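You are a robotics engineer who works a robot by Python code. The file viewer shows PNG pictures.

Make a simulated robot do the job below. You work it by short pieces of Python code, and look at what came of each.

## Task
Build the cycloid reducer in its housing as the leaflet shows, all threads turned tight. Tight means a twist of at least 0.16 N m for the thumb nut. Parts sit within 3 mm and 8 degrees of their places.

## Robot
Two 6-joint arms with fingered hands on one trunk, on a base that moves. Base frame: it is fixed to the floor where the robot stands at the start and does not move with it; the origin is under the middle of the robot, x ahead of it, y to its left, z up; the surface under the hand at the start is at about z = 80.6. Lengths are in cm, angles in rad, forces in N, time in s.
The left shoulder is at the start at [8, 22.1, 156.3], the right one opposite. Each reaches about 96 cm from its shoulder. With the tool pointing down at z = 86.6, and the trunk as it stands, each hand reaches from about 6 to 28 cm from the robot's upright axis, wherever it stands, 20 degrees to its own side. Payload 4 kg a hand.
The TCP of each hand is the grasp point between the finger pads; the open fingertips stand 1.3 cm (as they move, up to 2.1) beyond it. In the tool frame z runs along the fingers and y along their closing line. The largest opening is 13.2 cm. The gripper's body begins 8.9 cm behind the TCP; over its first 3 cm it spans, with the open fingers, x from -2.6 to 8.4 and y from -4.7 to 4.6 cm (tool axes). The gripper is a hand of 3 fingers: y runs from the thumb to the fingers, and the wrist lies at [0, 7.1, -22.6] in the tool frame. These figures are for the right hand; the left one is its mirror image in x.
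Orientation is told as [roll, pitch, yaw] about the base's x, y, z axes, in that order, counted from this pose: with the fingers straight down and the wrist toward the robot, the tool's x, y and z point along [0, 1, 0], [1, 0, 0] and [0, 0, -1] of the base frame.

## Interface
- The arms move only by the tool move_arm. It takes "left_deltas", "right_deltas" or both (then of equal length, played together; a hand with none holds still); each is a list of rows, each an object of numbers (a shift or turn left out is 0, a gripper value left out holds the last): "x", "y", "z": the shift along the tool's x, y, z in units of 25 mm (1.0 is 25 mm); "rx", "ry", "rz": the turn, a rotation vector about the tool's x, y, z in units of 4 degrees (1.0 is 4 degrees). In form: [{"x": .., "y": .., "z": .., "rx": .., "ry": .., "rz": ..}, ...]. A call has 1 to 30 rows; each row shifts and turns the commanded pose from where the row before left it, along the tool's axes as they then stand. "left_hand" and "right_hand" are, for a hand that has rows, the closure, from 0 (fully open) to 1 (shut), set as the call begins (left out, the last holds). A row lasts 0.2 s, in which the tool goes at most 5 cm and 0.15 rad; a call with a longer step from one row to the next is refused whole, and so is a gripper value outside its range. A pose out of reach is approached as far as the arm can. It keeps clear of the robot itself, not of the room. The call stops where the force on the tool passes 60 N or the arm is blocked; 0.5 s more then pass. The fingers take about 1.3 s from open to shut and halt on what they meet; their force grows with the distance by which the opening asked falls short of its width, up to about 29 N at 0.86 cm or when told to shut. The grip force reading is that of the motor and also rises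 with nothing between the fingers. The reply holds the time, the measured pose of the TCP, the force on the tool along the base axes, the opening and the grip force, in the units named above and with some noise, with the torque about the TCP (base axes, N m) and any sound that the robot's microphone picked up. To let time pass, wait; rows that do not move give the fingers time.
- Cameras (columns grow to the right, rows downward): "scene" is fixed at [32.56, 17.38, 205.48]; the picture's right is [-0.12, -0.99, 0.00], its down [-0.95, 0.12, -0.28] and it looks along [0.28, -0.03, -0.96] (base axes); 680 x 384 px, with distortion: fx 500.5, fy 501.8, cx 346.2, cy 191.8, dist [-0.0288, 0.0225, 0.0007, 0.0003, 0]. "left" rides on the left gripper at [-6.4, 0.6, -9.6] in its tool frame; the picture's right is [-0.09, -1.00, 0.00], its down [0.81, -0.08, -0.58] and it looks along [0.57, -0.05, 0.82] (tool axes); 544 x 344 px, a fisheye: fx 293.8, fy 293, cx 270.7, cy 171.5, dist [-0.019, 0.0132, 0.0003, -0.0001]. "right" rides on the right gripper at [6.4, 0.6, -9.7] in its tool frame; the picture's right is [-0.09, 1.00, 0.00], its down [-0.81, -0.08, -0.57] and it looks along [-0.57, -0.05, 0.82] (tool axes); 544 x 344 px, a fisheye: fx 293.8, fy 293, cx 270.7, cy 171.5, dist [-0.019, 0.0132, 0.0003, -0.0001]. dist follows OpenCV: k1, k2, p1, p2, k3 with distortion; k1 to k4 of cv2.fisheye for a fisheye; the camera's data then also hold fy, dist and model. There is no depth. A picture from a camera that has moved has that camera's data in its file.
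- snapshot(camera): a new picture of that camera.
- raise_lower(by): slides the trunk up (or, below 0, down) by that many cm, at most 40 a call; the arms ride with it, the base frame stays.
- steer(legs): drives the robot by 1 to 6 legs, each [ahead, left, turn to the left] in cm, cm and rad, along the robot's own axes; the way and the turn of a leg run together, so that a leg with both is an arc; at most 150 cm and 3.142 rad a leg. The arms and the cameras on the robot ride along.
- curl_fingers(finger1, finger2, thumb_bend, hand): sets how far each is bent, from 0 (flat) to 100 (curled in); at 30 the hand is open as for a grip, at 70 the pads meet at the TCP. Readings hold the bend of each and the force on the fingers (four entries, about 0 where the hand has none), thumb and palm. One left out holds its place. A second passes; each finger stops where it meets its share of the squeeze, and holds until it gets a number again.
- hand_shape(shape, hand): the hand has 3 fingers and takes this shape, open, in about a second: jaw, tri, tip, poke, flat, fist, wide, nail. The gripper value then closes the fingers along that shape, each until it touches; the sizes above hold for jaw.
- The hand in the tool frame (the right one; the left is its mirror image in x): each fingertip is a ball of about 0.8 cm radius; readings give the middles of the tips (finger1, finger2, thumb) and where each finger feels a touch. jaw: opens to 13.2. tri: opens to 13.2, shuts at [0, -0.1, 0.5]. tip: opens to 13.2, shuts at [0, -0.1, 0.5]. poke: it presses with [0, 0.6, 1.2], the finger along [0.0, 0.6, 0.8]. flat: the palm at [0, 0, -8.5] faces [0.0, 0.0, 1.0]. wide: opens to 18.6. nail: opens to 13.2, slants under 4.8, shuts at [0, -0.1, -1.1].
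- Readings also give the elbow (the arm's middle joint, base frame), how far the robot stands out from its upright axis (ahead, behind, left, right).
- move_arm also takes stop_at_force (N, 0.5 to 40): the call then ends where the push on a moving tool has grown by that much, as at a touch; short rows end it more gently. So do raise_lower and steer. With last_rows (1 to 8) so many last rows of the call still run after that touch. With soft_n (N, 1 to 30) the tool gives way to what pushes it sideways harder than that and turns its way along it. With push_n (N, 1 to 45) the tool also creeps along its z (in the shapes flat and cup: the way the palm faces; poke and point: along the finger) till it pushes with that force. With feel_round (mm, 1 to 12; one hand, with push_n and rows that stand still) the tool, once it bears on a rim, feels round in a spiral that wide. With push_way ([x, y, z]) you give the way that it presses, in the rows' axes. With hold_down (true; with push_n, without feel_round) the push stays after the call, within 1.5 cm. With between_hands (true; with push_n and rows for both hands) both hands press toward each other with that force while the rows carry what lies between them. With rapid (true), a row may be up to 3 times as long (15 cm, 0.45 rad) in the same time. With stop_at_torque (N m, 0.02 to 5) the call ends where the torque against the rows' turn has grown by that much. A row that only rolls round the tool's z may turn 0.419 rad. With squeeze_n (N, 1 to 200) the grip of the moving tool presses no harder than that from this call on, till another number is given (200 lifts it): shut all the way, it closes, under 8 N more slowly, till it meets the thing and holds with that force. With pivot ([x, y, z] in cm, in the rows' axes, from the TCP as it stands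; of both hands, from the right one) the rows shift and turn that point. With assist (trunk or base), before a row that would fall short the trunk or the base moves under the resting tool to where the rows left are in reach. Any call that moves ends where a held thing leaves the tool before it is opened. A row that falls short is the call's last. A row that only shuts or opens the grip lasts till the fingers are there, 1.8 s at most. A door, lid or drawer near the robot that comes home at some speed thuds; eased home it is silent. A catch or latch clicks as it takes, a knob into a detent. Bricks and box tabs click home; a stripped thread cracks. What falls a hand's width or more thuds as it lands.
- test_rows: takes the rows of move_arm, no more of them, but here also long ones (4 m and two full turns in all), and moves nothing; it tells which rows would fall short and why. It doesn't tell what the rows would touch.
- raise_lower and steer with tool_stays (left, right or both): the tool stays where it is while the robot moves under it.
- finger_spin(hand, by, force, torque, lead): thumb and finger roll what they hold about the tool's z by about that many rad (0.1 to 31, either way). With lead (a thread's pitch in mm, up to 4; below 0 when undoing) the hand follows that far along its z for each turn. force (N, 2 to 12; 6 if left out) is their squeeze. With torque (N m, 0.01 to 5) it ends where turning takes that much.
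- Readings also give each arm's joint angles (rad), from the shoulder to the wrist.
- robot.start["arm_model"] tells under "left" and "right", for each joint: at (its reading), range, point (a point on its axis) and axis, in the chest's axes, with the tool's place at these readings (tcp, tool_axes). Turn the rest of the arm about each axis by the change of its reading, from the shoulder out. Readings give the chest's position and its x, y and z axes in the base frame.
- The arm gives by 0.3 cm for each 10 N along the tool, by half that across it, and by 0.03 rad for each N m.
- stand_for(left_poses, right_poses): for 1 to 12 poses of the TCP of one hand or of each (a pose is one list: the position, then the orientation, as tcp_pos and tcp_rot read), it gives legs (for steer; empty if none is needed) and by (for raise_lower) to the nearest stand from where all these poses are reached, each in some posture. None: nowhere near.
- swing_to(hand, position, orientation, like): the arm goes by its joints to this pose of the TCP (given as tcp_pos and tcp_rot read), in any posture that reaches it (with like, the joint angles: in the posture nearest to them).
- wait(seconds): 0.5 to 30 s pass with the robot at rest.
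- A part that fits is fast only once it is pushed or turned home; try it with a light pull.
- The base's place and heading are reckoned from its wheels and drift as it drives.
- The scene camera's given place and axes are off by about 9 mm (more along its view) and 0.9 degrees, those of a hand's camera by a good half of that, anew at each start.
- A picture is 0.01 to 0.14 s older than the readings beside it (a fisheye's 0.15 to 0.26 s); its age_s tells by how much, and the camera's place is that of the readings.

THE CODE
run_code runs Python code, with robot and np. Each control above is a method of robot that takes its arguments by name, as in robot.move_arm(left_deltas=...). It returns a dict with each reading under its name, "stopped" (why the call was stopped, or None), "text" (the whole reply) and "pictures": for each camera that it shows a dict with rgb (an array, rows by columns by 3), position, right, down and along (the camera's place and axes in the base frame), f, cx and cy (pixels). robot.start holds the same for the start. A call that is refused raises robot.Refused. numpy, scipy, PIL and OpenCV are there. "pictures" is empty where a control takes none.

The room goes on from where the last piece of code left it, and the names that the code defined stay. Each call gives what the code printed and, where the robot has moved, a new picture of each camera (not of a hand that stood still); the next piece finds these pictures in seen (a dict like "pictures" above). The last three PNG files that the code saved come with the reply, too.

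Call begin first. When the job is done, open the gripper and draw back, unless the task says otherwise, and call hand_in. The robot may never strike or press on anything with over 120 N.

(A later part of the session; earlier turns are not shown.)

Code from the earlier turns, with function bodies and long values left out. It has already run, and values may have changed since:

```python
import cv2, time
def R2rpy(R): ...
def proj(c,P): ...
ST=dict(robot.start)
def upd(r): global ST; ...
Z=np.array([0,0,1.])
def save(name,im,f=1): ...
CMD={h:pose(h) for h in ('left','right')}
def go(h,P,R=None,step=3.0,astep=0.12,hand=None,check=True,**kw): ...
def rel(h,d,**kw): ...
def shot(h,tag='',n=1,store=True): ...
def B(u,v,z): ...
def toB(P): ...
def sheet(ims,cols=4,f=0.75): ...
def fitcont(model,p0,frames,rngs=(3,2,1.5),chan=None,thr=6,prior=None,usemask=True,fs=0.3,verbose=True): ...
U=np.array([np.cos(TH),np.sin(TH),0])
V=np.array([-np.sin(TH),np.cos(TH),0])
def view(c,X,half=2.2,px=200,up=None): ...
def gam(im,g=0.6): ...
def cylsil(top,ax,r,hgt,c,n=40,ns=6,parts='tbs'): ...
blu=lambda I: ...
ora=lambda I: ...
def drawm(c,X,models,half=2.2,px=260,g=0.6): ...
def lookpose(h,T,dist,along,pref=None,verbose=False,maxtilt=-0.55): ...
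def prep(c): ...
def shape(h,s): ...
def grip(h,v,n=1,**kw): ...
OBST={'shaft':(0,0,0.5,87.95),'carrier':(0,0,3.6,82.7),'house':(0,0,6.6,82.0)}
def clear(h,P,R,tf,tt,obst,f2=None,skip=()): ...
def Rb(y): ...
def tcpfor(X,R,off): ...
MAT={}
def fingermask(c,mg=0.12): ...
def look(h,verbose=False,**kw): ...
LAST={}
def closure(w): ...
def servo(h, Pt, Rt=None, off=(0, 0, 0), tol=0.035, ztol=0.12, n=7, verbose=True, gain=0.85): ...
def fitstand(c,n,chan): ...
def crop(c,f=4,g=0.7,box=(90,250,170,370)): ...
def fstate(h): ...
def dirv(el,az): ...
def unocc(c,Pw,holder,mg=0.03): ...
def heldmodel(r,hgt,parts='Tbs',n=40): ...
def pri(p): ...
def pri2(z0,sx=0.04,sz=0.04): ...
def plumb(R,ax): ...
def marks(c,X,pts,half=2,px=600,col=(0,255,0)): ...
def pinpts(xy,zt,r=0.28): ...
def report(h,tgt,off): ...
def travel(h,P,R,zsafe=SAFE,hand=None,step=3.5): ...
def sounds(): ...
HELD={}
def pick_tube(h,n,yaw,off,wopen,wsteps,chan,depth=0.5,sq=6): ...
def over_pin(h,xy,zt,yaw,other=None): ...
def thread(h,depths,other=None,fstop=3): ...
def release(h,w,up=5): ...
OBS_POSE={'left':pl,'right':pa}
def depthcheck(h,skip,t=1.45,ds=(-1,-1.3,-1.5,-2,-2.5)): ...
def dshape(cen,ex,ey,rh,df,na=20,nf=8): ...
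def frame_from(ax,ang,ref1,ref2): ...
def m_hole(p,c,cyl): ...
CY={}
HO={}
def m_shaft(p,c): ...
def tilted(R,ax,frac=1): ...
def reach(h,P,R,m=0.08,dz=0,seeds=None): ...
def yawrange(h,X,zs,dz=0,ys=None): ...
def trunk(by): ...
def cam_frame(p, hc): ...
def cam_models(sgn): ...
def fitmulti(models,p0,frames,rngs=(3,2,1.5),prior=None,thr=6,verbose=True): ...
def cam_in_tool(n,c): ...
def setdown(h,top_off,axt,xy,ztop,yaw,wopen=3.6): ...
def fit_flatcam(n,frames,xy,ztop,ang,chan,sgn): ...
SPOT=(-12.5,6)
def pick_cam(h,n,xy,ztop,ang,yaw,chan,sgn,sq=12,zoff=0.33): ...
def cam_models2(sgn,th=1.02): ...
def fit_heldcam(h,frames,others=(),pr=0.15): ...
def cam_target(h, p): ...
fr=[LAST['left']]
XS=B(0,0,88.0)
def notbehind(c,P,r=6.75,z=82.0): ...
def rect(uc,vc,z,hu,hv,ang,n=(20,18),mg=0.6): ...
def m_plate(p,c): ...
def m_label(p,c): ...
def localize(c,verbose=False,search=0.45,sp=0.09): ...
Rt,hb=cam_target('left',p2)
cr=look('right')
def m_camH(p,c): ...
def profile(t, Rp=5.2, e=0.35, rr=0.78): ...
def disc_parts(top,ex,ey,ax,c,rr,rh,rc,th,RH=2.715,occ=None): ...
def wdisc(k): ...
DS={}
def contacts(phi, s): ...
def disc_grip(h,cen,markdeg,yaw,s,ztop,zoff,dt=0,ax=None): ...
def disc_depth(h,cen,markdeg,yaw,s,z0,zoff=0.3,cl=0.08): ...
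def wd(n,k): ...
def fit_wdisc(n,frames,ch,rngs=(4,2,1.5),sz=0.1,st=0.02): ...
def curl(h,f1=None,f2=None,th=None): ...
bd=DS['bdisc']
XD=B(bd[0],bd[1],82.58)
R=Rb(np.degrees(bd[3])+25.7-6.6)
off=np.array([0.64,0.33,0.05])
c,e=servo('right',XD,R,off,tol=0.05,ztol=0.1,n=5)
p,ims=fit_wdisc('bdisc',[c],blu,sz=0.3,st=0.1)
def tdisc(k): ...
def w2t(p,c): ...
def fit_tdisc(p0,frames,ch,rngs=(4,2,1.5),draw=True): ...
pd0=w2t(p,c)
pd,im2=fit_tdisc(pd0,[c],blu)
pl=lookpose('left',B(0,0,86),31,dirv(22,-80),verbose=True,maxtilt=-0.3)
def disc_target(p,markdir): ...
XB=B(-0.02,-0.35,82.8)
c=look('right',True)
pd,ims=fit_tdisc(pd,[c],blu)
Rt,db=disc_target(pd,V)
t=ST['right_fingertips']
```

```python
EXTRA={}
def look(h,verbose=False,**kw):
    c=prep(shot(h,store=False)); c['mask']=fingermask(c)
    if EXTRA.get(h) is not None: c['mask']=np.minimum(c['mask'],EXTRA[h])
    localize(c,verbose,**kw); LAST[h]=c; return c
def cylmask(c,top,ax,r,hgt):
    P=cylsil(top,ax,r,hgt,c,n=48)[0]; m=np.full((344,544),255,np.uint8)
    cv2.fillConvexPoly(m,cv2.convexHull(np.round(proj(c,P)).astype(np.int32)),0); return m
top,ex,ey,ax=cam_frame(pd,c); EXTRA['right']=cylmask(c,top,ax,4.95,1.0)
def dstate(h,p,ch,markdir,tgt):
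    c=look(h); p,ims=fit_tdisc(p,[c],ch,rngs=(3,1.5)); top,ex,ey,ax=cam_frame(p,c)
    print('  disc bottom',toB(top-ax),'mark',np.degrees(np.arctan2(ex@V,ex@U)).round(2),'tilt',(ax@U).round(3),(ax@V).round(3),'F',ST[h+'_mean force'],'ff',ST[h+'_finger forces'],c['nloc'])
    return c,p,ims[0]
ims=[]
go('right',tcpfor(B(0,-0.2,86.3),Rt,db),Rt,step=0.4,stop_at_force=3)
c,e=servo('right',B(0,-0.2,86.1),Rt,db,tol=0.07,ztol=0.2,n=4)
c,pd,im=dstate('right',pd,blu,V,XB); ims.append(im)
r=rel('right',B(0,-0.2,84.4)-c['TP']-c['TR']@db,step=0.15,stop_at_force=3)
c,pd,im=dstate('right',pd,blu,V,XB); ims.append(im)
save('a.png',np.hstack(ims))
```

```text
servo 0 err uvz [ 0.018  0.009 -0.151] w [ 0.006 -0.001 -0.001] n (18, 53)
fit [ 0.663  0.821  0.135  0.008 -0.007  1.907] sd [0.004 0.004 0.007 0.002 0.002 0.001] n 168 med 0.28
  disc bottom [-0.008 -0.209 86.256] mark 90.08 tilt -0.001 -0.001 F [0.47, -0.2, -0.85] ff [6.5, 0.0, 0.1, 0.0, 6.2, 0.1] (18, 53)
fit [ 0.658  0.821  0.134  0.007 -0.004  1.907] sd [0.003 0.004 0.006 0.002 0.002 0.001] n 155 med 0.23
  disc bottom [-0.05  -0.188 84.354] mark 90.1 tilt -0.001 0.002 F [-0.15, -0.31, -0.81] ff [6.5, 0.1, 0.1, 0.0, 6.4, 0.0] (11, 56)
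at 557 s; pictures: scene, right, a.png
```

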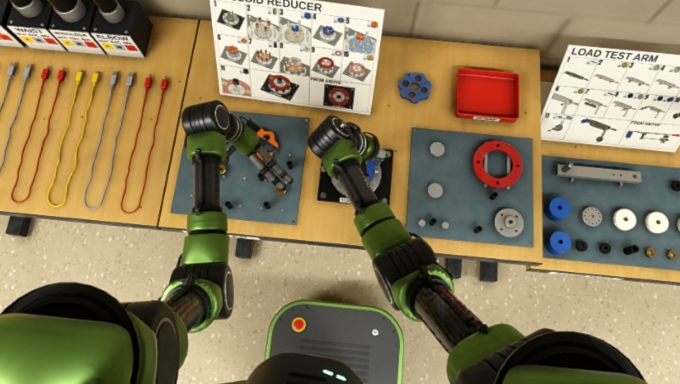

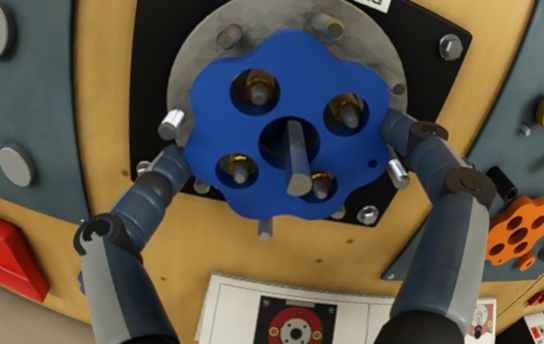

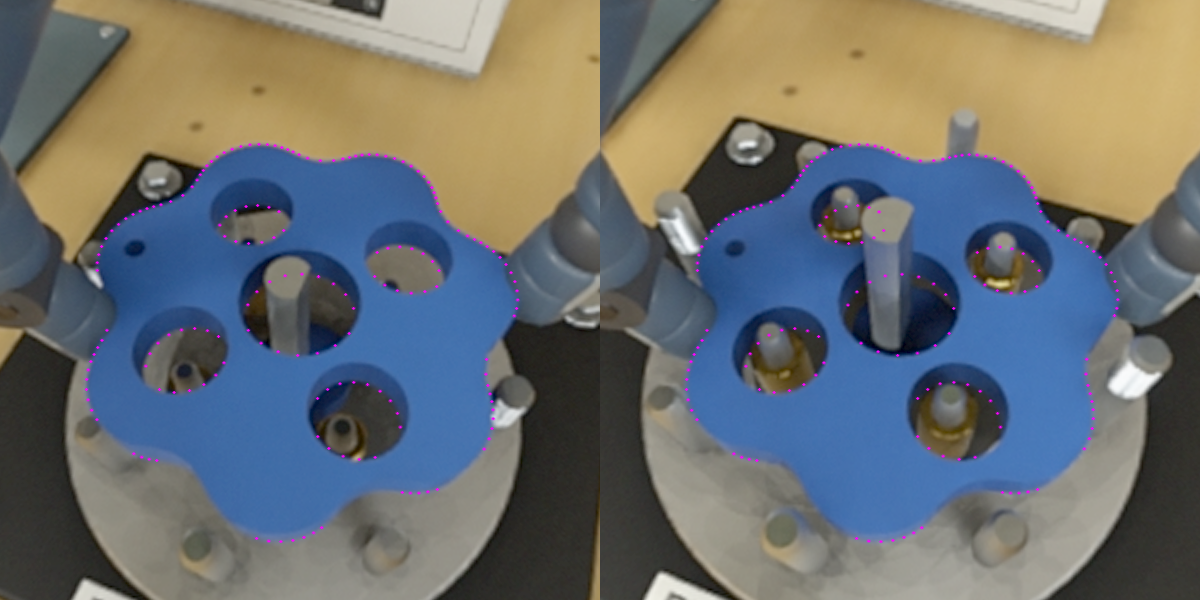

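```python
Rt,db=disc_target(pd,V); ims=[]
c,e=servo('right',B(-0.025,-0.345,84.1),None,db,tol=0.035,ztol=0.1,n=7,gain=0.7)
r=rel('right',np.r_[e[:2]*0.5,e[2]-0.65],step=0.08,stop_at_force=3)
c,pd,im=dstate('right',pd,blu,V,XB); ims.append(im)
save('a.png',np.hstack(ims))
```

```text
servo 0 err uvz [ 0.021 -0.154 -0.258] w [0. 0. 0.] n (12, 56)
  servo 1 err uvz [-0.018 -0.014 -0.061] w [0. 0. 0.] n (12, 58)
fit [0.666 0.825 0.141 0.012 0.    1.91 ] sd [0.004 0.004 0.006 0.002 0.002 0.001] n 138 med 0.2
  disc bottom [ 0.056 -0.379 83.392] mark 89.93 tilt -0.007 0.004 F [-0.01, -0.3, -0.77] ff [6.6, 0.0, 0.1, 0.0, 6.4, 0.0] (11, 59)
at 561 s; pictures: scene, right, a.png
```

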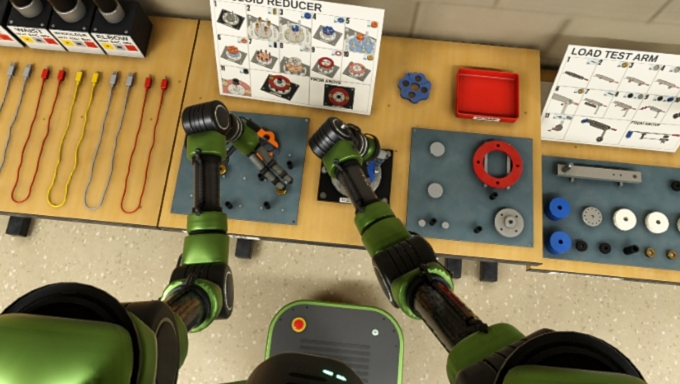

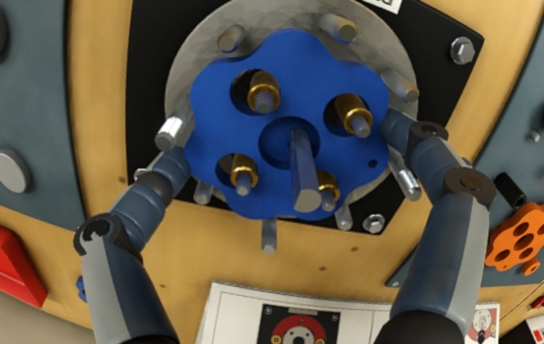

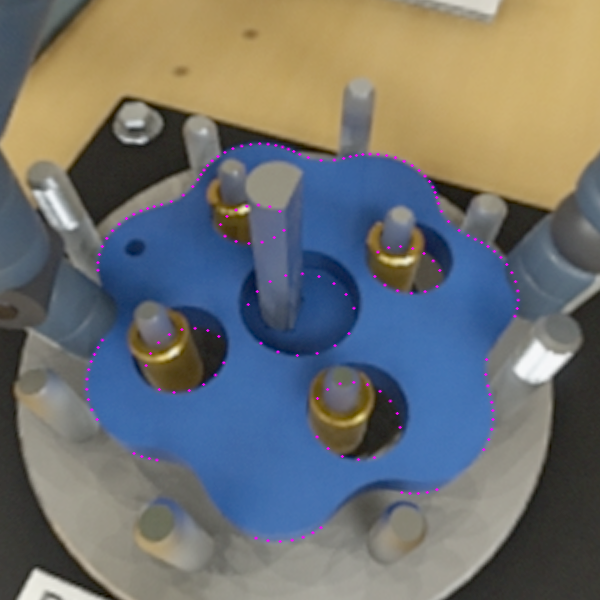

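```python
r=rel('right',-0.04*U+[0,0,-0.75],step=0.08,stop_at_force=3); sounds()
c,pd,im=dstate('right',pd,blu,V,XB); ims=[im]
curl('right',39,None,40); sounds()
rel('right',[0,0,7],step=0.5,stop_at_force=5); EXTRA['right']=None
c=look('right',True); cl=look('left')
DS['bdisc'][:6]=[0,-0.35,83.82,np.pi/2,0,0]; p,im2=fit_wdisc('bdisc',[c],blu,sz=0.3,st=0.1)
save('a.png',np.hstack(ims+im2+[gam(view(cl,B(0,0,84),6.5,600)[0])]))
```

```text
fit [ 0.664  0.852  0.085  0.005 -0.002  1.907] sd [0.004 0.004 0.006 0.002 0.002 0.001] n 121 med 0.22
  disc bottom [ 0.013 -0.283 82.807] mark 90.08 tilt 0.001 0.002 F [-0.05, 0.89, 2.58] ff [7.1, 0.0, 0.1, 0.0, 5.9, 0.1] (7, 62)
  bend [39.0, 13.0, 40.0]  w 10.28 gf 0.0 ff [0.1, 0.0, 0.0, 0.0, 0.1, 0.0] tips [[1.2, 5.89, 0.48], [-1.18, 9.22, -0.49], [0.04, -5.78, 0.39]] F [-0.16, 0.37, 0.27]
  loc n (28, 83) d [ 0.037  0.033 -0.009] w(mrad) [-0.1  0.4  0.6] sd [0.014 0.019 0.012] med 0.31
fit [ 0.041 -0.326 83.806  1.566  0.006  0.002] sd [0.006 0.005 0.014 0.001 0.003 0.004] n 152 med 0.18
  mark dir 89.74826942765829
at 570 s; pictures: scene, right, a.png
```

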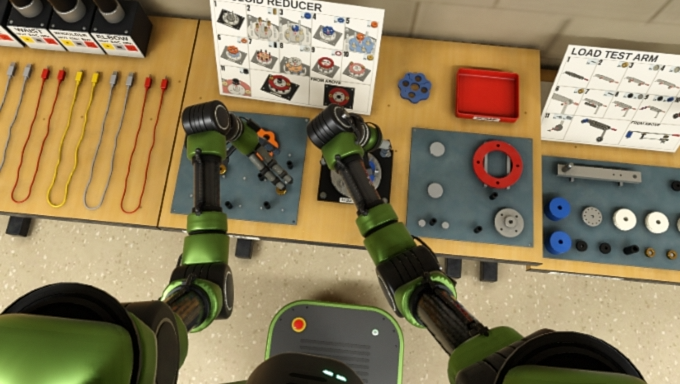

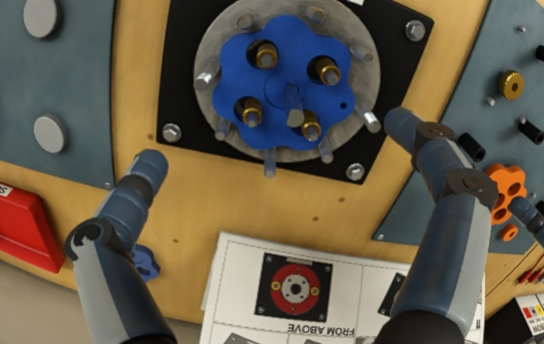

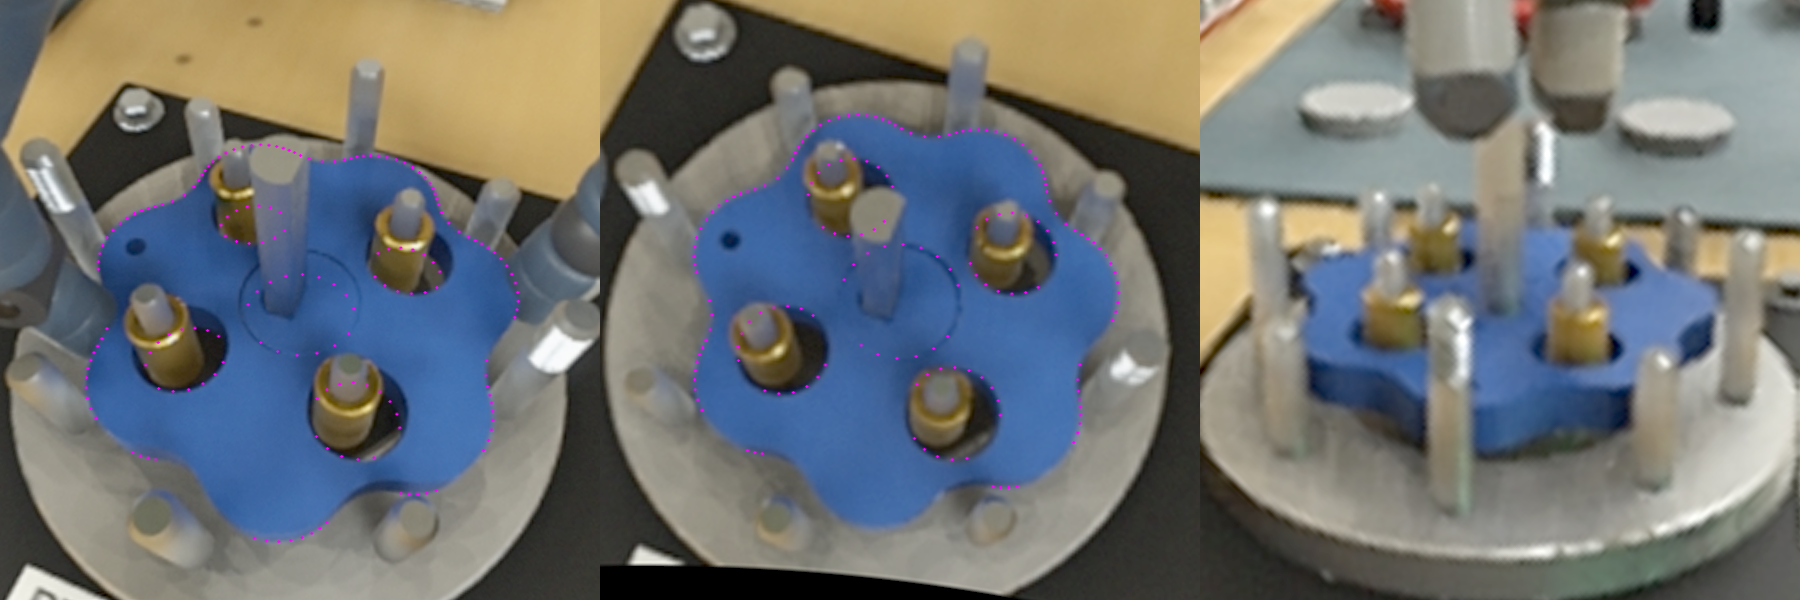

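```python
MAT.pop('bdisc',None); MAT['ped3']=(-2.5,-21,2.1,81.6); OBST['bdisc']=(0,-0.35,4.75,83.82)
rel('right',[0,0,2]); go('right',B(-4,-18,94),Rb(140)); shape('right','jaw'); grip('right',0); go('right',*OBS_POSE['right'])
go('left',B(2,28,92),Rb(-140))
co=CY['ocam']; print(yawrange('left',B(co[0],co[1],82),(0,6)))
for y in (-120,-110,-100): print(y,clear('left',tcpfor(B(*co[:3]),Rb(y),[0,0.19,0.33]),Rb(y),2.6,2.6,MAT,skip=('ocam','mat')),reach('left',B(co[0],co[1],82),Rb(y)))
```

```text
(-160, -105)
-120 (0.89, 'odisc') True
-110 (0.8, 'odisc') True
-100 (0.7, 'odisc') False
at 577 s; pictures: scene, right, left
```

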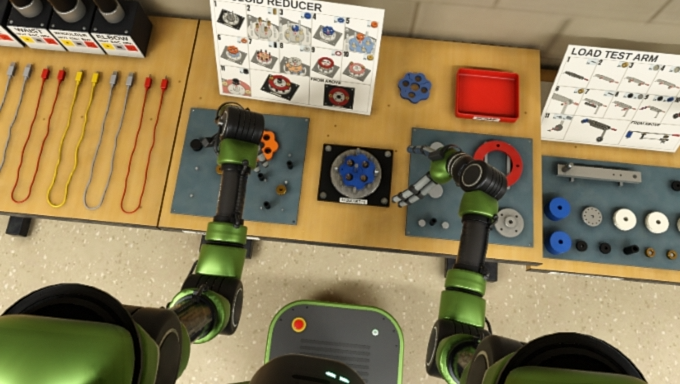

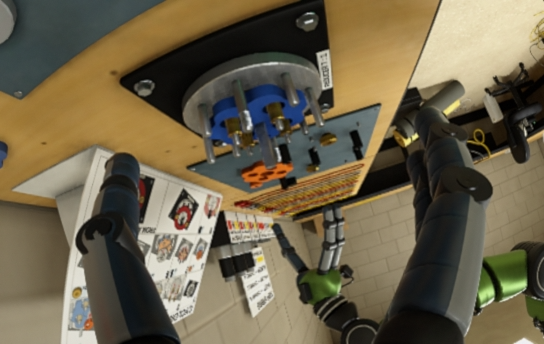

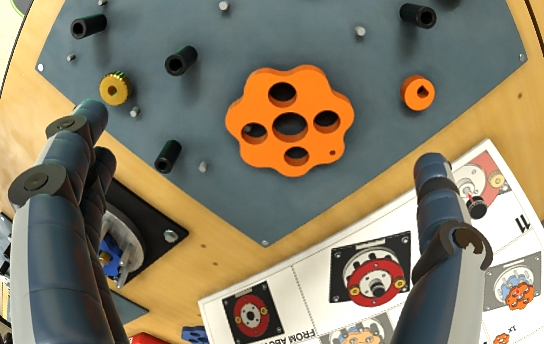

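```python
ims=pick_cam('left','ocam',co[:2],81.64,HO['ocam'][2],-110,ora,+1,sq=10,zoff=0.36); MAT.pop('ocam',None)
pc=HELD['left']['p']
assert abs(pc[2]-0.4)<0.3 and ST['left_finger forces'][4]>2
c,c2=setdown('left',pc[:3],np.array([pc[3],pc[4],-1]),SPOT,81.05,-198)
ex=cam_frame(pc,c)[1]; ang=np.arctan2(ex@V,ex@U); print(np.degrees(ang))
pf,im2=fit_flatcam('ocam',[c,c2],SPOT,81.05,ang,ora,1); save('a.png',sheet(ims+im2,3,1))
```

```text
fit [10.12  35.354  1.713  0.035] sd [0.01  0.004 0.02  0.021] n 89 med 0.17
  flat dir 98.16556413549
fit [10.123 35.361  1.741  0.032] sd [0.009 0.004 0.015 0.016] n 89 med 0.17
  flat dir 99.76541206381637
  [mv] left stopped: stopped in row 5 (left hand): the force on the tool changed by as much as was asked; the commanded pose now lies on the row's line, as far along as the tool got off by [0.11  0.084 0.055] 0.002
  err uvz [ 0.002  0.01  -0.058] F [0.54, -0.13, 1.12] ff [1.1, 0.1, 0.1, 0.1, 0.0, 0.1] w 3.63
fit [10.117 35.366  1.746  0.03 ] sd [0.008 0.003 0.014 0.014] n 89 med 0.16
  flat dir 100.05280477331793
  before [-0.009  0.177  0.418  0.002  0.001 -2.096]
  [mv] left stopped: stopped in row 2 (left hand): the held thing left the tool; the commanded pose is now the measured one off by [-0.03  0.    0.04] 0.002
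  w 2.09 gf 7.0 ff [0.9, 2.9, 0.1, 0.0, 4.0, 0.0] tips [[-1.24, 1.6, 0.38], [1.2, 1.81, 0.5], [-0.09, -1.74, 0.24]] F [-0.2, -0.25, 0.61]
  w 2.1 gf 7.0 ff [1.3, 3.5, 0.0, 0.0, 5.0, 0.0] tips [[-1.24, 1.6, 0.38], [1.2, 1.81, 0.5], [-0.09, -1.74, 0.24]] F [-0.2, 0.38, -0.38]
fit [ 0.027  0.221  0.368 -0.005  0.061 -2.039] sd [0.011 0.004 0.024 0.013 0.011 0.023] n 63 med 0.16
  [mv] left stopped: stopped in row 8 (left hand): the force on the tool changed by as much as was asked; the commanded pose now lies on the row's line, as far along as the tool got off by [-0.211 -0.168  0.198] 0.004
  err uvz [ 0.117  0.08  -0.155] F [-0.41, 0.47, 0.68] ff [2.9, 5.7, 0.0, 0.0, 9.1, 0.0] w 1.82
8.67669179514039
fit [-12.611   5.882   0.14   -0.044] sd [0.004 0.009 0.014 0.015] n 161 med 0.32
  flat dir 8.018082458503619
at 608 s; pictures: scene, left, a.png
```

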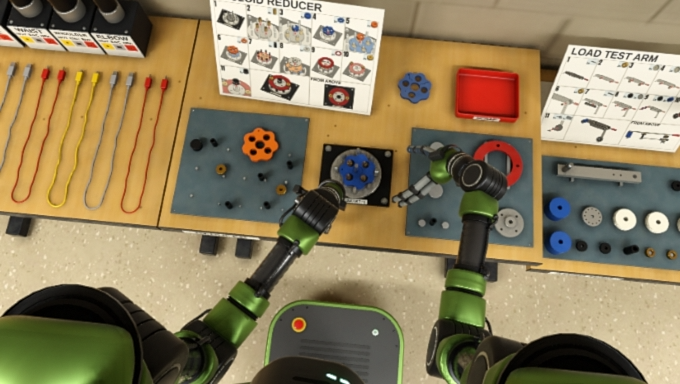

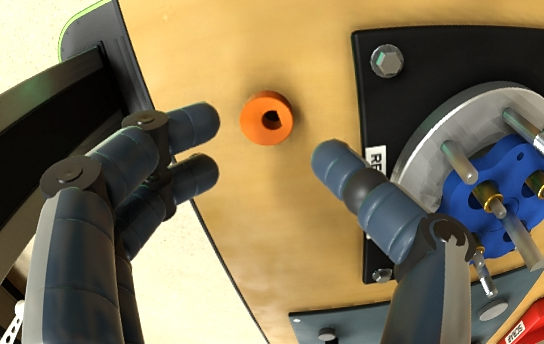

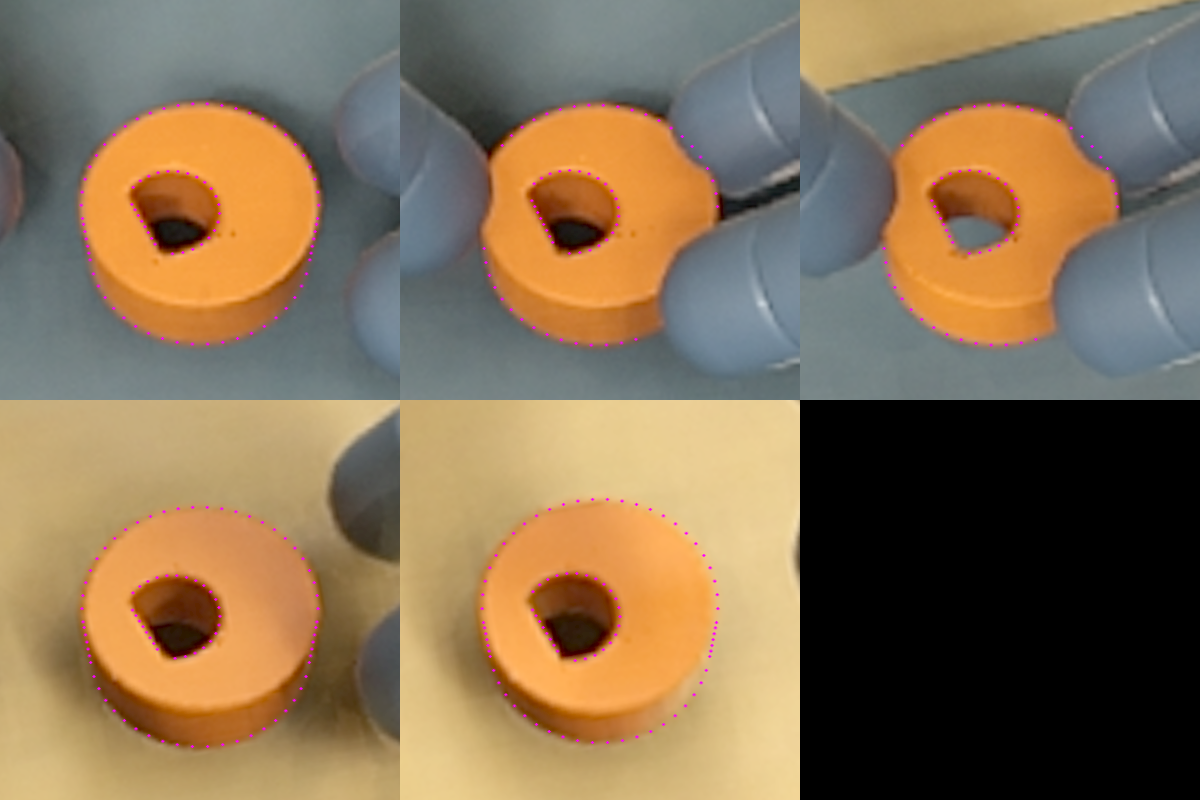

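```python
ims=pick_cam('left','ocam',pf[:2],81.05,pf[2],-91,ora,+1,sq=12,zoff=0.38)
assert ST['left_finger forces'][4]>2
fr=[LAST['left']]
Rt,hb=cam_target('left',HELD['left']['p']); print(np.degrees(R2rpy(Rt)),hb)
go('left',CMD['left'][0]*[1,1,0]+Z*91.5,Rb(-110),step=1.5); fr.append(look('left'))
go('left',tcpfor(XS+Z*2,Rt,hb),Rt,step=2.5); fr.append(look('left'))
go('left',tcpfor(XS+Z*1,Rt,hb),Rt,step=2.5)
cr=look('right',True); fr.append(look('left',True)); cr['holder']=fr[-1]
p1,_=fit_heldcam('left',fr); p2,im2=fit_heldcam('left',fr,[cr])
save('a.png',sheet(ims+im2,4,1))
```

```text
fit [-12.586   5.89    0.132  -0.046] sd [0.011 0.003 0.014 0.021] n 89 med 0.14
  flat dir 7.566003038131662
fit [-12.54    5.89    0.142  -0.073] sd [0.009 0.003 0.014 0.016] n 89 med 0.19
  flat dir 8.144661718559615
  err uvz [0.028 0.052 0.005] F [0.13, -0.24, 0.07] ff [0.1, 0.0, 0.1, 0.0, 0.0, 0.1] w 3.5
fit [-12.537   5.889   0.147  -0.06 ] sd [0.009 0.003 0.016 0.015] n 88 med 0.19
  flat dir 8.407172688982799
  before [ 0.03   0.138  0.376  0.002 -0.006 -0.162]
  w 2.03 gf 12.3 ff [4.5, 4.9, 0.1, 0.0, 9.3, 0.0] tips [[-1.22, 1.7, 0.46], [1.17, 1.79, 0.51], [-0.04, -1.64, 0.26]] F [0.08, -0.01, 0.26]
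  [mv] left stopped: stopped in row 5 (left hand): the held thing left the tool; the commanded pose is now the measured one off by [ 0.029  0.06  -1.263] 0.003
  w 1.45 gf 0.1 ff [0.0, 0.0, 0.1, 0.0, 0.0, 0.1] tips [[-1.2, 1.45, 0.45], [1.22, 1.56, 0.52], [-0.01, -1.67, 0.47]] F [-0.11, -0.01, -0.47]
fit [ 0.048  0.06   0.372 -0.009 -0.093 -0.039] sd [0.017 0.011 0.024 0.031 0.014 0.038] n 14 med 0.21
Traceback (most recent call last):
  File "code78", line 3, in <module>
    assert ST['left_finger forces'][4]>2
           ^^^^^^^^^^^^^^^^^^^^^^^^^^^^^
AssertionError
at 623 s; pictures: scene, left
```

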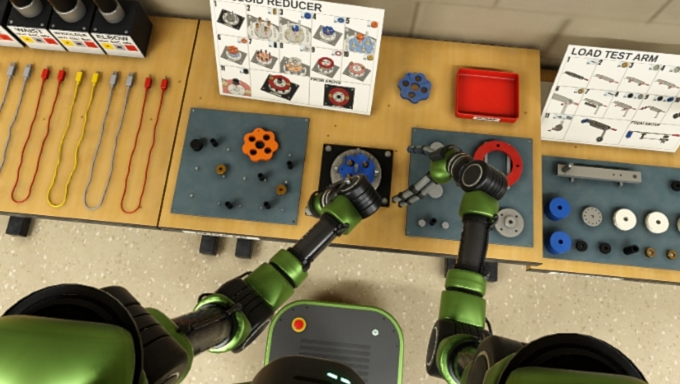

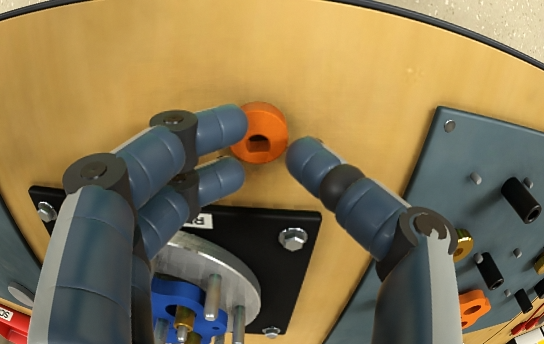

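```python
grip('left',closure(3.5),n=2)
ims=pick_cam('left','ocam',(-12.54,5.89),81.02,0.14,-91,ora,+1,sq=9,zoff=0.22)
save('a.png',np.hstack(ims))
```

```text
fit [-12.575   5.641   0.127  -0.071] sd [0.01  0.003 0.015 0.02 ] n 89 med 0.17
  flat dir 7.295830464470536
fit [-12.581   5.653   0.137  -0.065] sd [0.009 0.003 0.017 0.016] n 89 med 0.2
  flat dir 7.874677750764446
  [mv] left stopped: stopped in row 6 (left hand): the force on the tool changed by as much as was asked; the commanded pose now lies on the row's line, as far along as the tool got off by [-0.018  0.095  0.281] 0.004
  err uvz [-0.022 -0.025 -0.164] F [-0.1, 0.21, 0.72] ff [0.0, 0.0, 0.1, 0.0, 1.2, 0.0] w 3.45
fit [-12.595   5.647   0.16   -0.038] sd [0.009 0.003 0.014 0.014] n 88 med 0.18
  flat dir 9.18071039204565
  before [-0.037  0.222  0.384  0.003  0.002 -0.175]
  w 2.07 gf 8.7 ff [3.9, 6.0, 0.1, 0.1, 7.7, 0.0] tips [[-1.18, 1.8, 0.52], [1.12, 1.74, 0.5], [-0.05, -1.69, 0.26]] F [0.17, -0.3, 1.93]
  w 2.07 gf 9.3 ff [4.0, 4.4, 0.1, 0.1, 7.7, 0.0] tips [[-1.18, 1.8, 0.52], [1.12, 1.74, 0.5], [-0.05, -1.69, 0.26]] F [0.0, -0.04, -0.09]
fit [-0.039  0.236  0.402 -0.029  0.075 -0.181] sd [0.009 0.009 0.016 0.009 0.016 0.027] n 64 med 0.15
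at 637 s; pictures: scene, left, a.png
```

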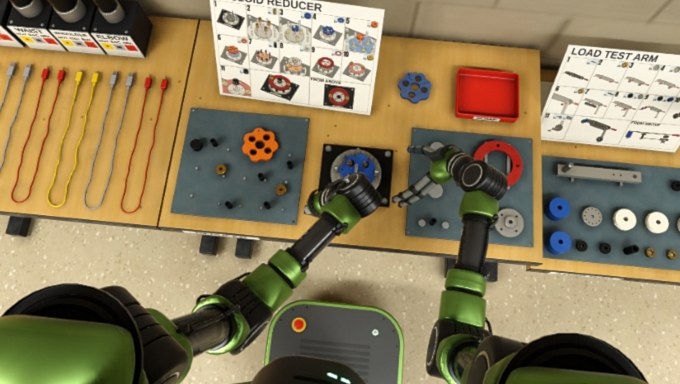

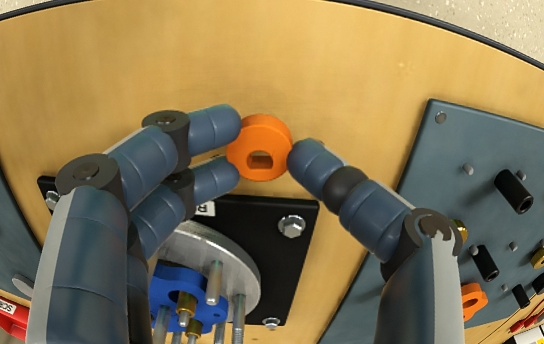

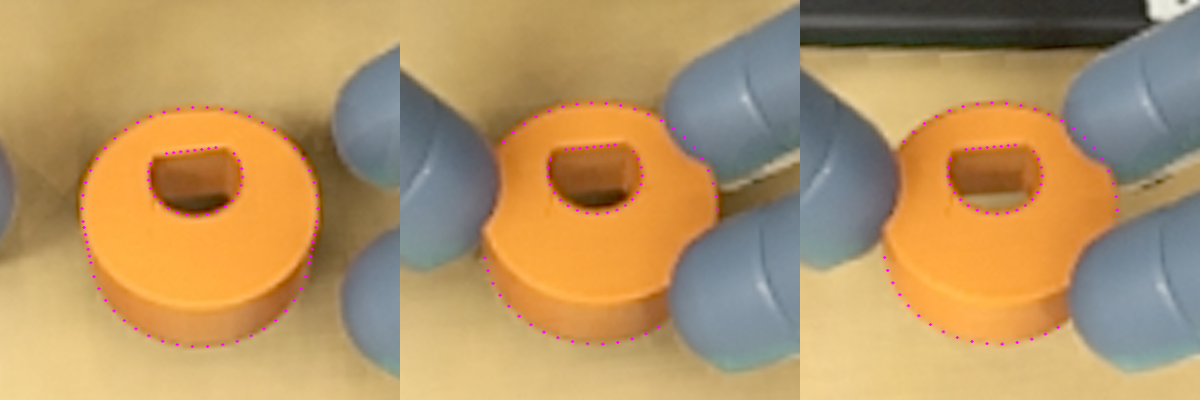

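```python
fr=[]
for k in range(3):
    robot.wait(seconds=3); c=look('left'); fstate('left'); p,_=fit_heldcam('left',[c]); fr.append(c)
print(ST.get('left_touch'))
```

```text
w 1.99 gf 8.8 ff [3.5, 4.5, 0.1, 0.0, 7.5, 0.0] tips [[-1.21, 1.77, 0.46], [1.12, 1.74, 0.5], [0.0, -1.79, 0.26]] F [-0.06, 0.44, -0.26]
fit [-0.028  0.171  0.403  0.     0.037 -0.157] sd [0.01  0.008 0.019 0.009 0.014 0.025] n 62 med 0.17
  w 1.99 gf 8.6 ff [3.6, 4.6, 0.0, 0.0, 7.5, 0.0] tips [[-1.21, 1.77, 0.46], [1.12, 1.74, 0.5], [0.0, -1.79, 0.26]] F [0.35, 0.02, 0.04]
fit [-0.019  0.177  0.408  0.005  0.038 -0.172] sd [0.009 0.008 0.017 0.008 0.014 0.023] n 62 med 0.12
  w 1.94 gf 9.1 ff [3.8, 4.3, 0.0, 0.0, 7.4, 0.0] tips [[-1.21, 1.77, 0.46], [1.23, 1.59, 0.48], [0.0, -1.74, 0.39]] F [0.17, 0.02, -0.01]
fit [-0.032  0.161  0.41  -0.049  0.033 -0.14 ] sd [0.011 0.007 0.017 0.005 0.013 0.02 ] n 68 med 0.11
[[-0.8, 1.21, 0.46], [0.71, 1.21, 0.54], [-0.07, -1.14, 0.41]]
at 647 s; pictures: scene
```

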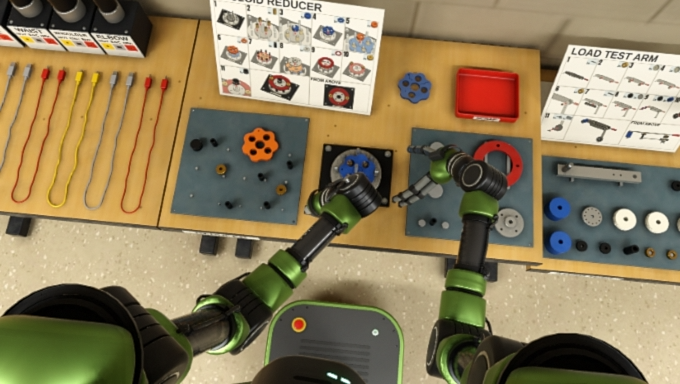

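```python
HELD['left']['p']=p; Rt,hb=cam_target('left',p); print(np.degrees(R2rpy(Rt)),hb)
go('left',CMD['left'][0]*[1,1,0]+Z*86,Rb(-150),step=1.0,astep=0.08); fstate('left')
go('left',CMD['left'][0]*[1,1,0]+Z*91.3,Rt,step=1.0,astep=0.08); fr=[look('left')]; fstate('left')
go('left',tcpfor(XS+Z*1.8,Rt,hb),Rt,step=1.5); fr.append(look('left'))
go('left',tcpfor(XS+Z*0.9,Rt,hb),Rt,step=1)
cr=look('right',True); fr.append(look('left',True)); cr['holder']=fr[-1]; fstate('left')
p1,_=fit_heldcam('left',fr); p2,im2=fit_heldcam('left',fr,[cr])
save('a.png',sheet(im2,4,1))
```

```text
[ -2.784  -1.9   159.965] [0.368 0.078 1.41 ]
  w 2.01 gf 9.2 ff [4.5, 4.4, 0.0, 0.1, 7.9, 0.1] tips [[-1.21, 1.77, 0.46], [1.23, 1.59, 0.48], [0.0, -1.74, 0.39]] F [0.0, -1.2, 1.2]
  w 2.01 gf 9.1 ff [4.5, 4.3, 0.0, 0.1, 7.7, 0.0] tips [[-1.21, 1.77, 0.46], [1.23, 1.59, 0.48], [0.0, -1.74, 0.39]] F [0.0, -0.22, 0.17]
  loc n (3, 47) d [ 0.017 -0.062 -0.066] w(mrad) [ 0.5 -0.2  0. ] sd [0.028 0.029 0.027] med 0.38
  loc n (3, 59) d [-0.017 -0.096 -0.057] w(mrad) [-0.8 -1.2 -0.2] sd [0.021 0.023 0.013] med 0.31
  w 2.01 gf 9.6 ff [4.7, 4.3, 0.1, 0.1, 7.8, 0.0] tips [[-1.21, 1.77, 0.46], [1.23, 1.59, 0.48], [0.0, -1.74, 0.39]] F [-0.16, -0.33, 0.26]
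fit [-0.035  0.155  0.361 -0.004  0.015 -0.138] sd [0.008 0.007 0.012 0.004 0.012 0.019] n 187 med 0.18
fit [-0.055  0.17   0.338 -0.009  0.027 -0.165] sd [0.005 0.007 0.007 0.003 0.012 0.017] n 195 med 0.18
at 657 s; pictures: scene, left, a.png
```

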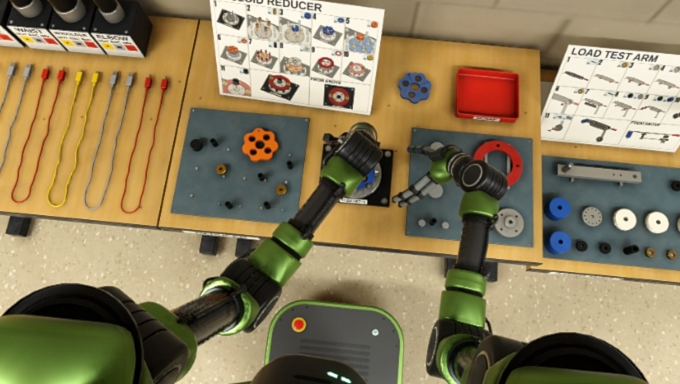

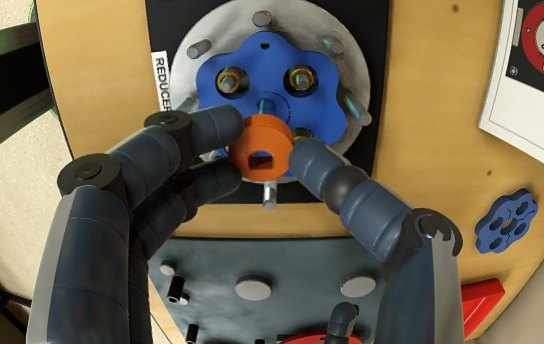

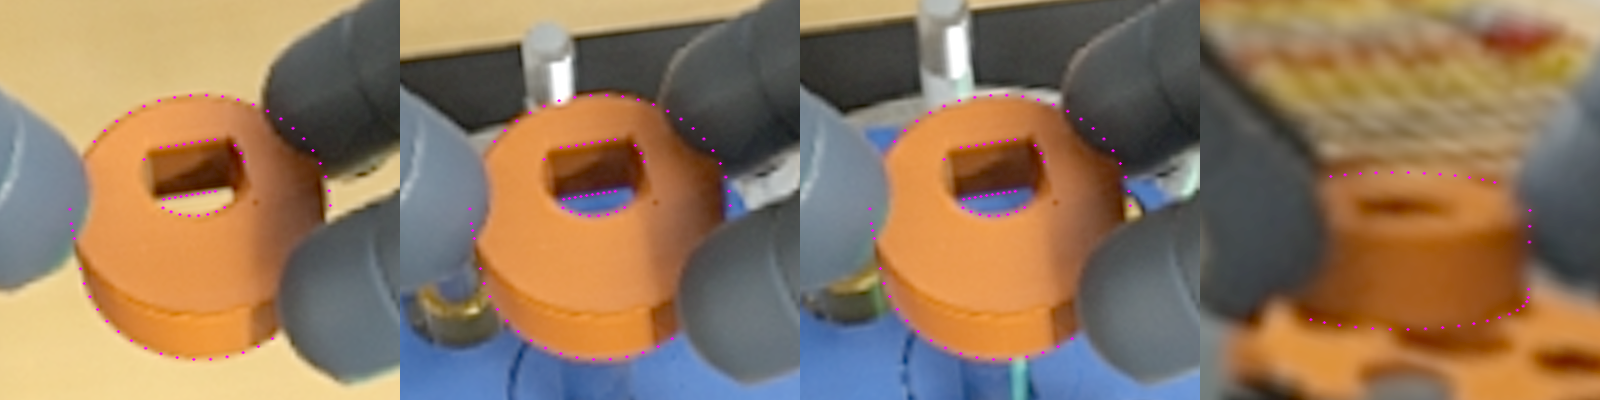

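```python
HELD['left']['p']=p2; Rt,hb=cam_target('left',p2); print(np.degrees(R2rpy(Rt)),hb)
go('left',tcpfor(XS-V*2.8+Z*1.2,Rt,hb),Rt,step=1); c=look('left')
q=fitcont(lambda p,c:m_shaft([p[0],p[1],88.0,p[2],0.5,0.3],c),[0,0,-np.pi/2],[c],chan=None,thr=3,usemask=False); print(np.degrees(q[2]))
ims=[drawm(c,XS,[m_shaft([0,0,88.0,-np.pi/2,0.5,0.3],c)],1.5,400)]
assert abs(np.degrees(q[2])+90)<4
go('left',tcpfor(XS+Z*0.8,Rt,hb),Rt,step=1)
c,e=servo('left',XS+Z*0.22,Rt,hb,tol=0.03,ztol=0.09,n=10,gain=0.7)
r=rel('left',np.r_[e[:2]*0.4,e[2]-0.5],step=0.06,stop_at_force=2.5); c,e=report('left',XS,hb); cr=look('right')
ims+=[gam(view(k,XS+Z*0.5,2,400)[0]) for k in (c,cr)]
p3,_=fit_heldcam('left',[c])
save('a.png',np.hstack(ims))
```

```text
[ -0.505  -1.562 158.477] [0.304 0.084 1.353]
fit [ 0.014  0.008 -1.507] n 14 med 0.15
-86.32663813874674
  servo 0 err uvz [ 0.081  0.054 -0.46 ] w [ 0.    -0.008  0.   ] n (2, 52)
  servo 1 err uvz [-0.061 -0.013 -0.036] w [ 0.001  0.001 -0.   ] n (2, 57)
  servo 2 err uvz [-0.06  -0.003 -0.041] w [ 0.001  0.001 -0.   ] n (2, 57)
  servo 3 err uvz [ 0.049 -0.019 -0.076] w [-0.     0.001 -0.   ] n (2, 55)
  servo 4 err uvz [-0.026 -0.002 -0.   ] w [-0.     0.001 -0.   ] n (2, 57)
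  err uvz [-0.001  0.024  0.19 ] F [-0.16, -0.31, -0.23] ff [4.6, 4.3, 0.0, 0.0, 7.7, 0.1] w 2.01
fit [-0.054  0.136  0.308  0.029 -0.011 -0.086] sd [0.013 0.013 0.022 0.009 0.021 0.038] n 56 med 0.16
at 668 s; pictures: scene, left, a.png
```

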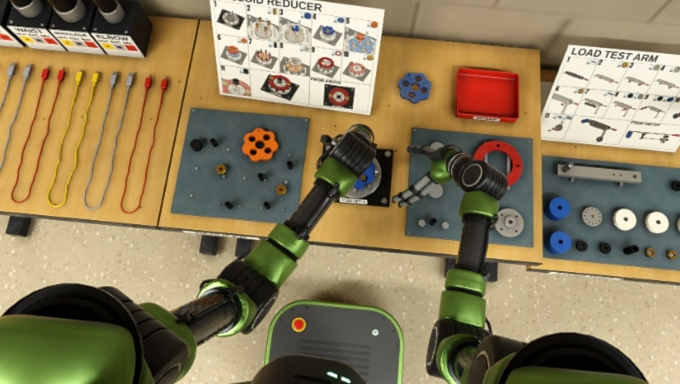

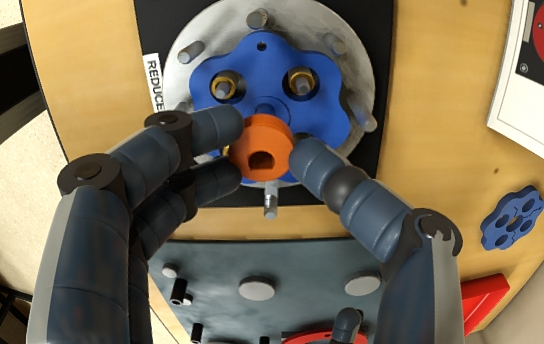

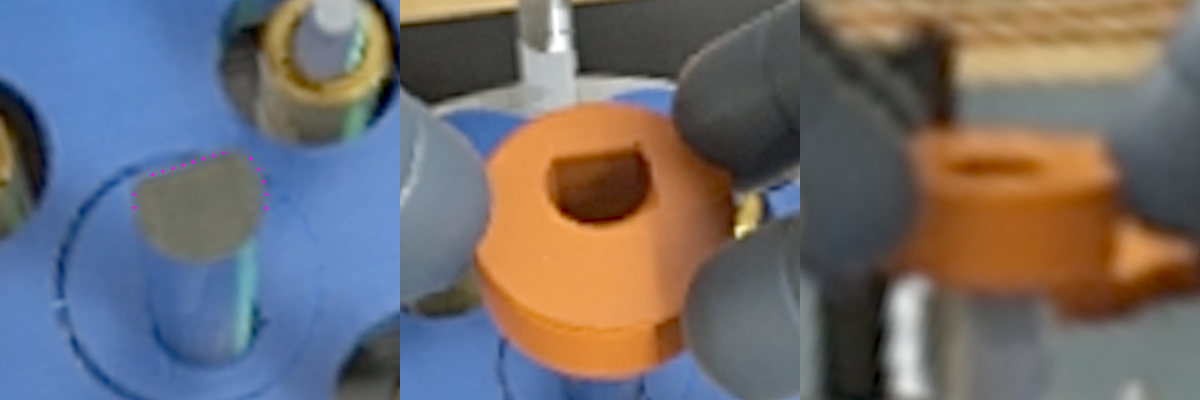

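```python
print([(d,clear('left',tcpfor(XS-Z*d,Rt,hb),Rt,2.1,2.2,OBST,skip=('shaft',))) for d in (1.5,2,2.2,2.4)])
ims=[]
for d in (0.8,1.4,2.0):
    lat=np.r_[e[:2],0]*0.5
    r=rel('left',lat+[0,0,e[2]-d],step=0.1,stop_at_force=4); c,e=report('left',XS,hb); cr=look('right')
    ims.append(np.vstack([gam(view(k,XS-Z*(d-1),2,400)[0]) for k in (c,cr)]))
    if r['stopped']: break
save('a.png',np.hstack(ims))
```

```text
[(1.5, (0.77, 'i135')), (2, (0.27, 'i135')), (2.2, (0.07, 'i135')), (2.4, (-0.13, 'i135'))]
  err uvz [0.037 0.014 0.95 ] F [0.45, -0.47, 0.06] ff [4.5, 4.4, 0.1, 0.0, 8.2, 0.1] w 2.01
  err uvz [0.057 0.048 1.348] F [0.71, 0.69, 0.3] ff [4.9, 4.1, 0.0, 0.1, 8.1, 0.0] w 2.01
  err uvz [ 0.007 -0.006  2.012] F [0.31, -0.41, 0.06] ff [4.5, 4.5, 0.0, 0.0, 7.8, 0.0] w 2.01
at 676 s; pictures: scene, left, a.png
```

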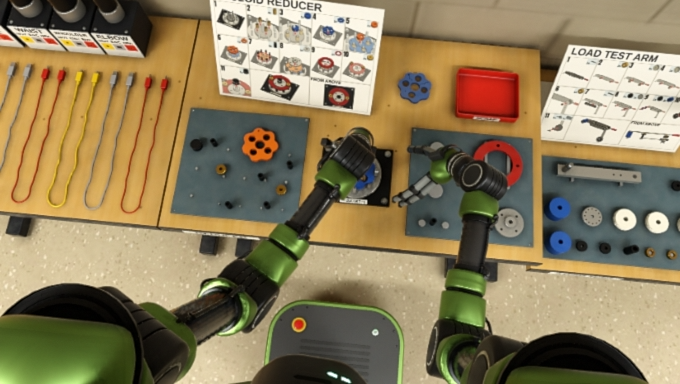

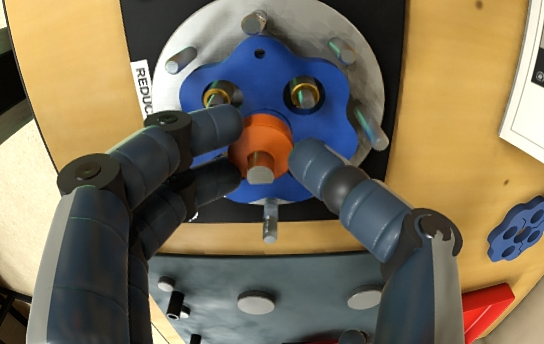

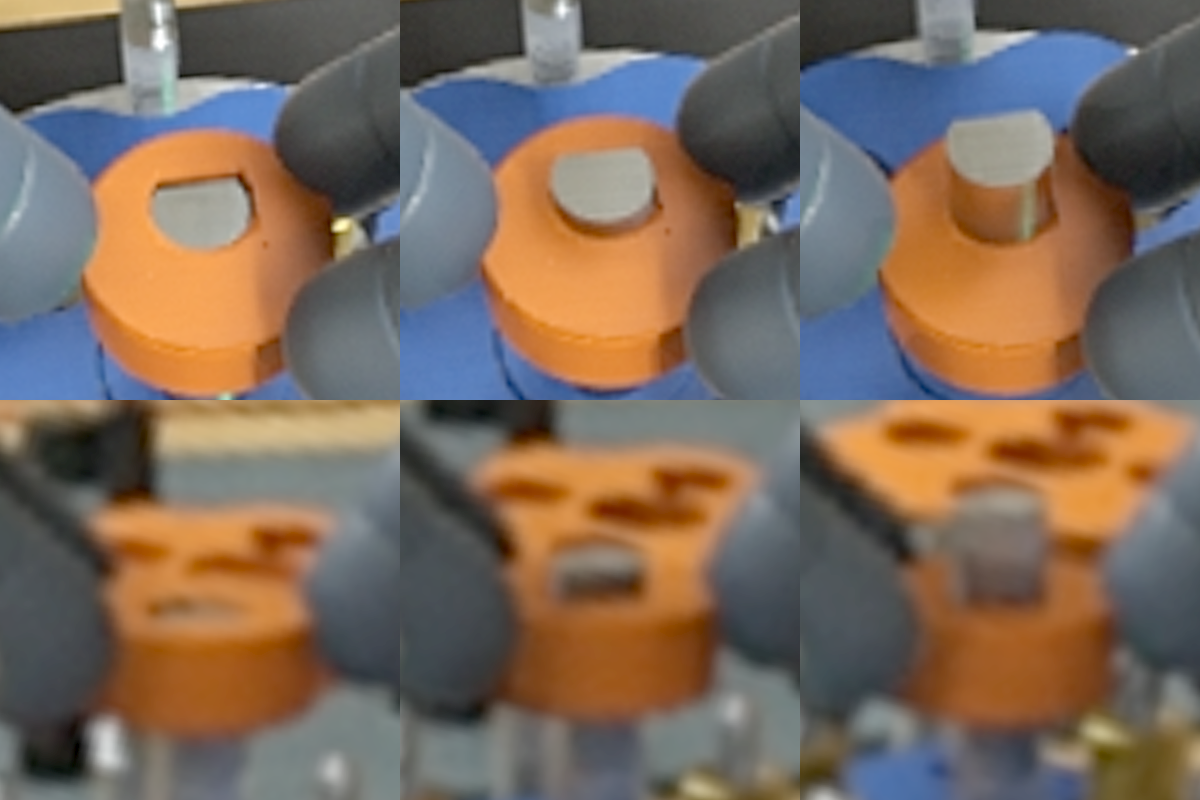

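```python
grip('left',closure(3.2),n=2); sounds(); c=look('left'); rel('left',[0,0,4],step=0.6); c2=look('left'); cr=look('right')
p=fitcont(m_camH,[0,0.35,84.85],[c,c2],chan=ora); OC=p.copy(); OBST['ocam']=(0,0.35,1.3,84.9)
save('a.png',np.hstack([drawm(k,B(0,0,84.5),[m_camH(p,k)],3.5,500) for k in (c,c2,cr)]))
od=DS['odisc']; axo=Z+od[4]*U+od[5]*V; axo/=np.linalg.norm(axo); XO=B(*od[:3])
R0_,off,(f1,t,f2),ang=disc_grip('left',od[:2],13.56,-89.3,0,0,0.28); R=tilted(R0_,axo); print(off,f1,t,f2,ang)
print(yawrange('left',XO+Z*0.3,(0,4)),reach('left',tcpfor(XO,R,off),R))
print(clear('left',tcpfor(XO,R,off),R,f1+0.4,t+0.4,MAT,f2=f2+0.4,skip=('odisc','mat')),clear('left',tcpfor(XO,R,off),R,f1,t,{'mat':MAT['mat']},f2=f2))
for y in (-110,-130,-156): print(y,clear('left',tcpfor(XO+Z*0.3,Rb(y),off),Rb(y),f1+0.4,t+0.4,MAT,f2=f2+0.4,skip=('odisc','mat')))
```

```text
fit [-0.02   0.321 84.856] n 106 med 0.19
[ 0.    -0.188  0.28 ] 5.053534439332198 5.053475560053867 5.053416680775538 [31, -31, -4]
(-165, -65) True
(1.25, 'peg3.5,18.0') (-0.25, 'mat')
-110 (1.55, 'peg3.5,23.55')
-130 (1.58, 'rol2')
-156 (0.78, 'rol3')
at 680 s; pictures: scene, left, a.png
```

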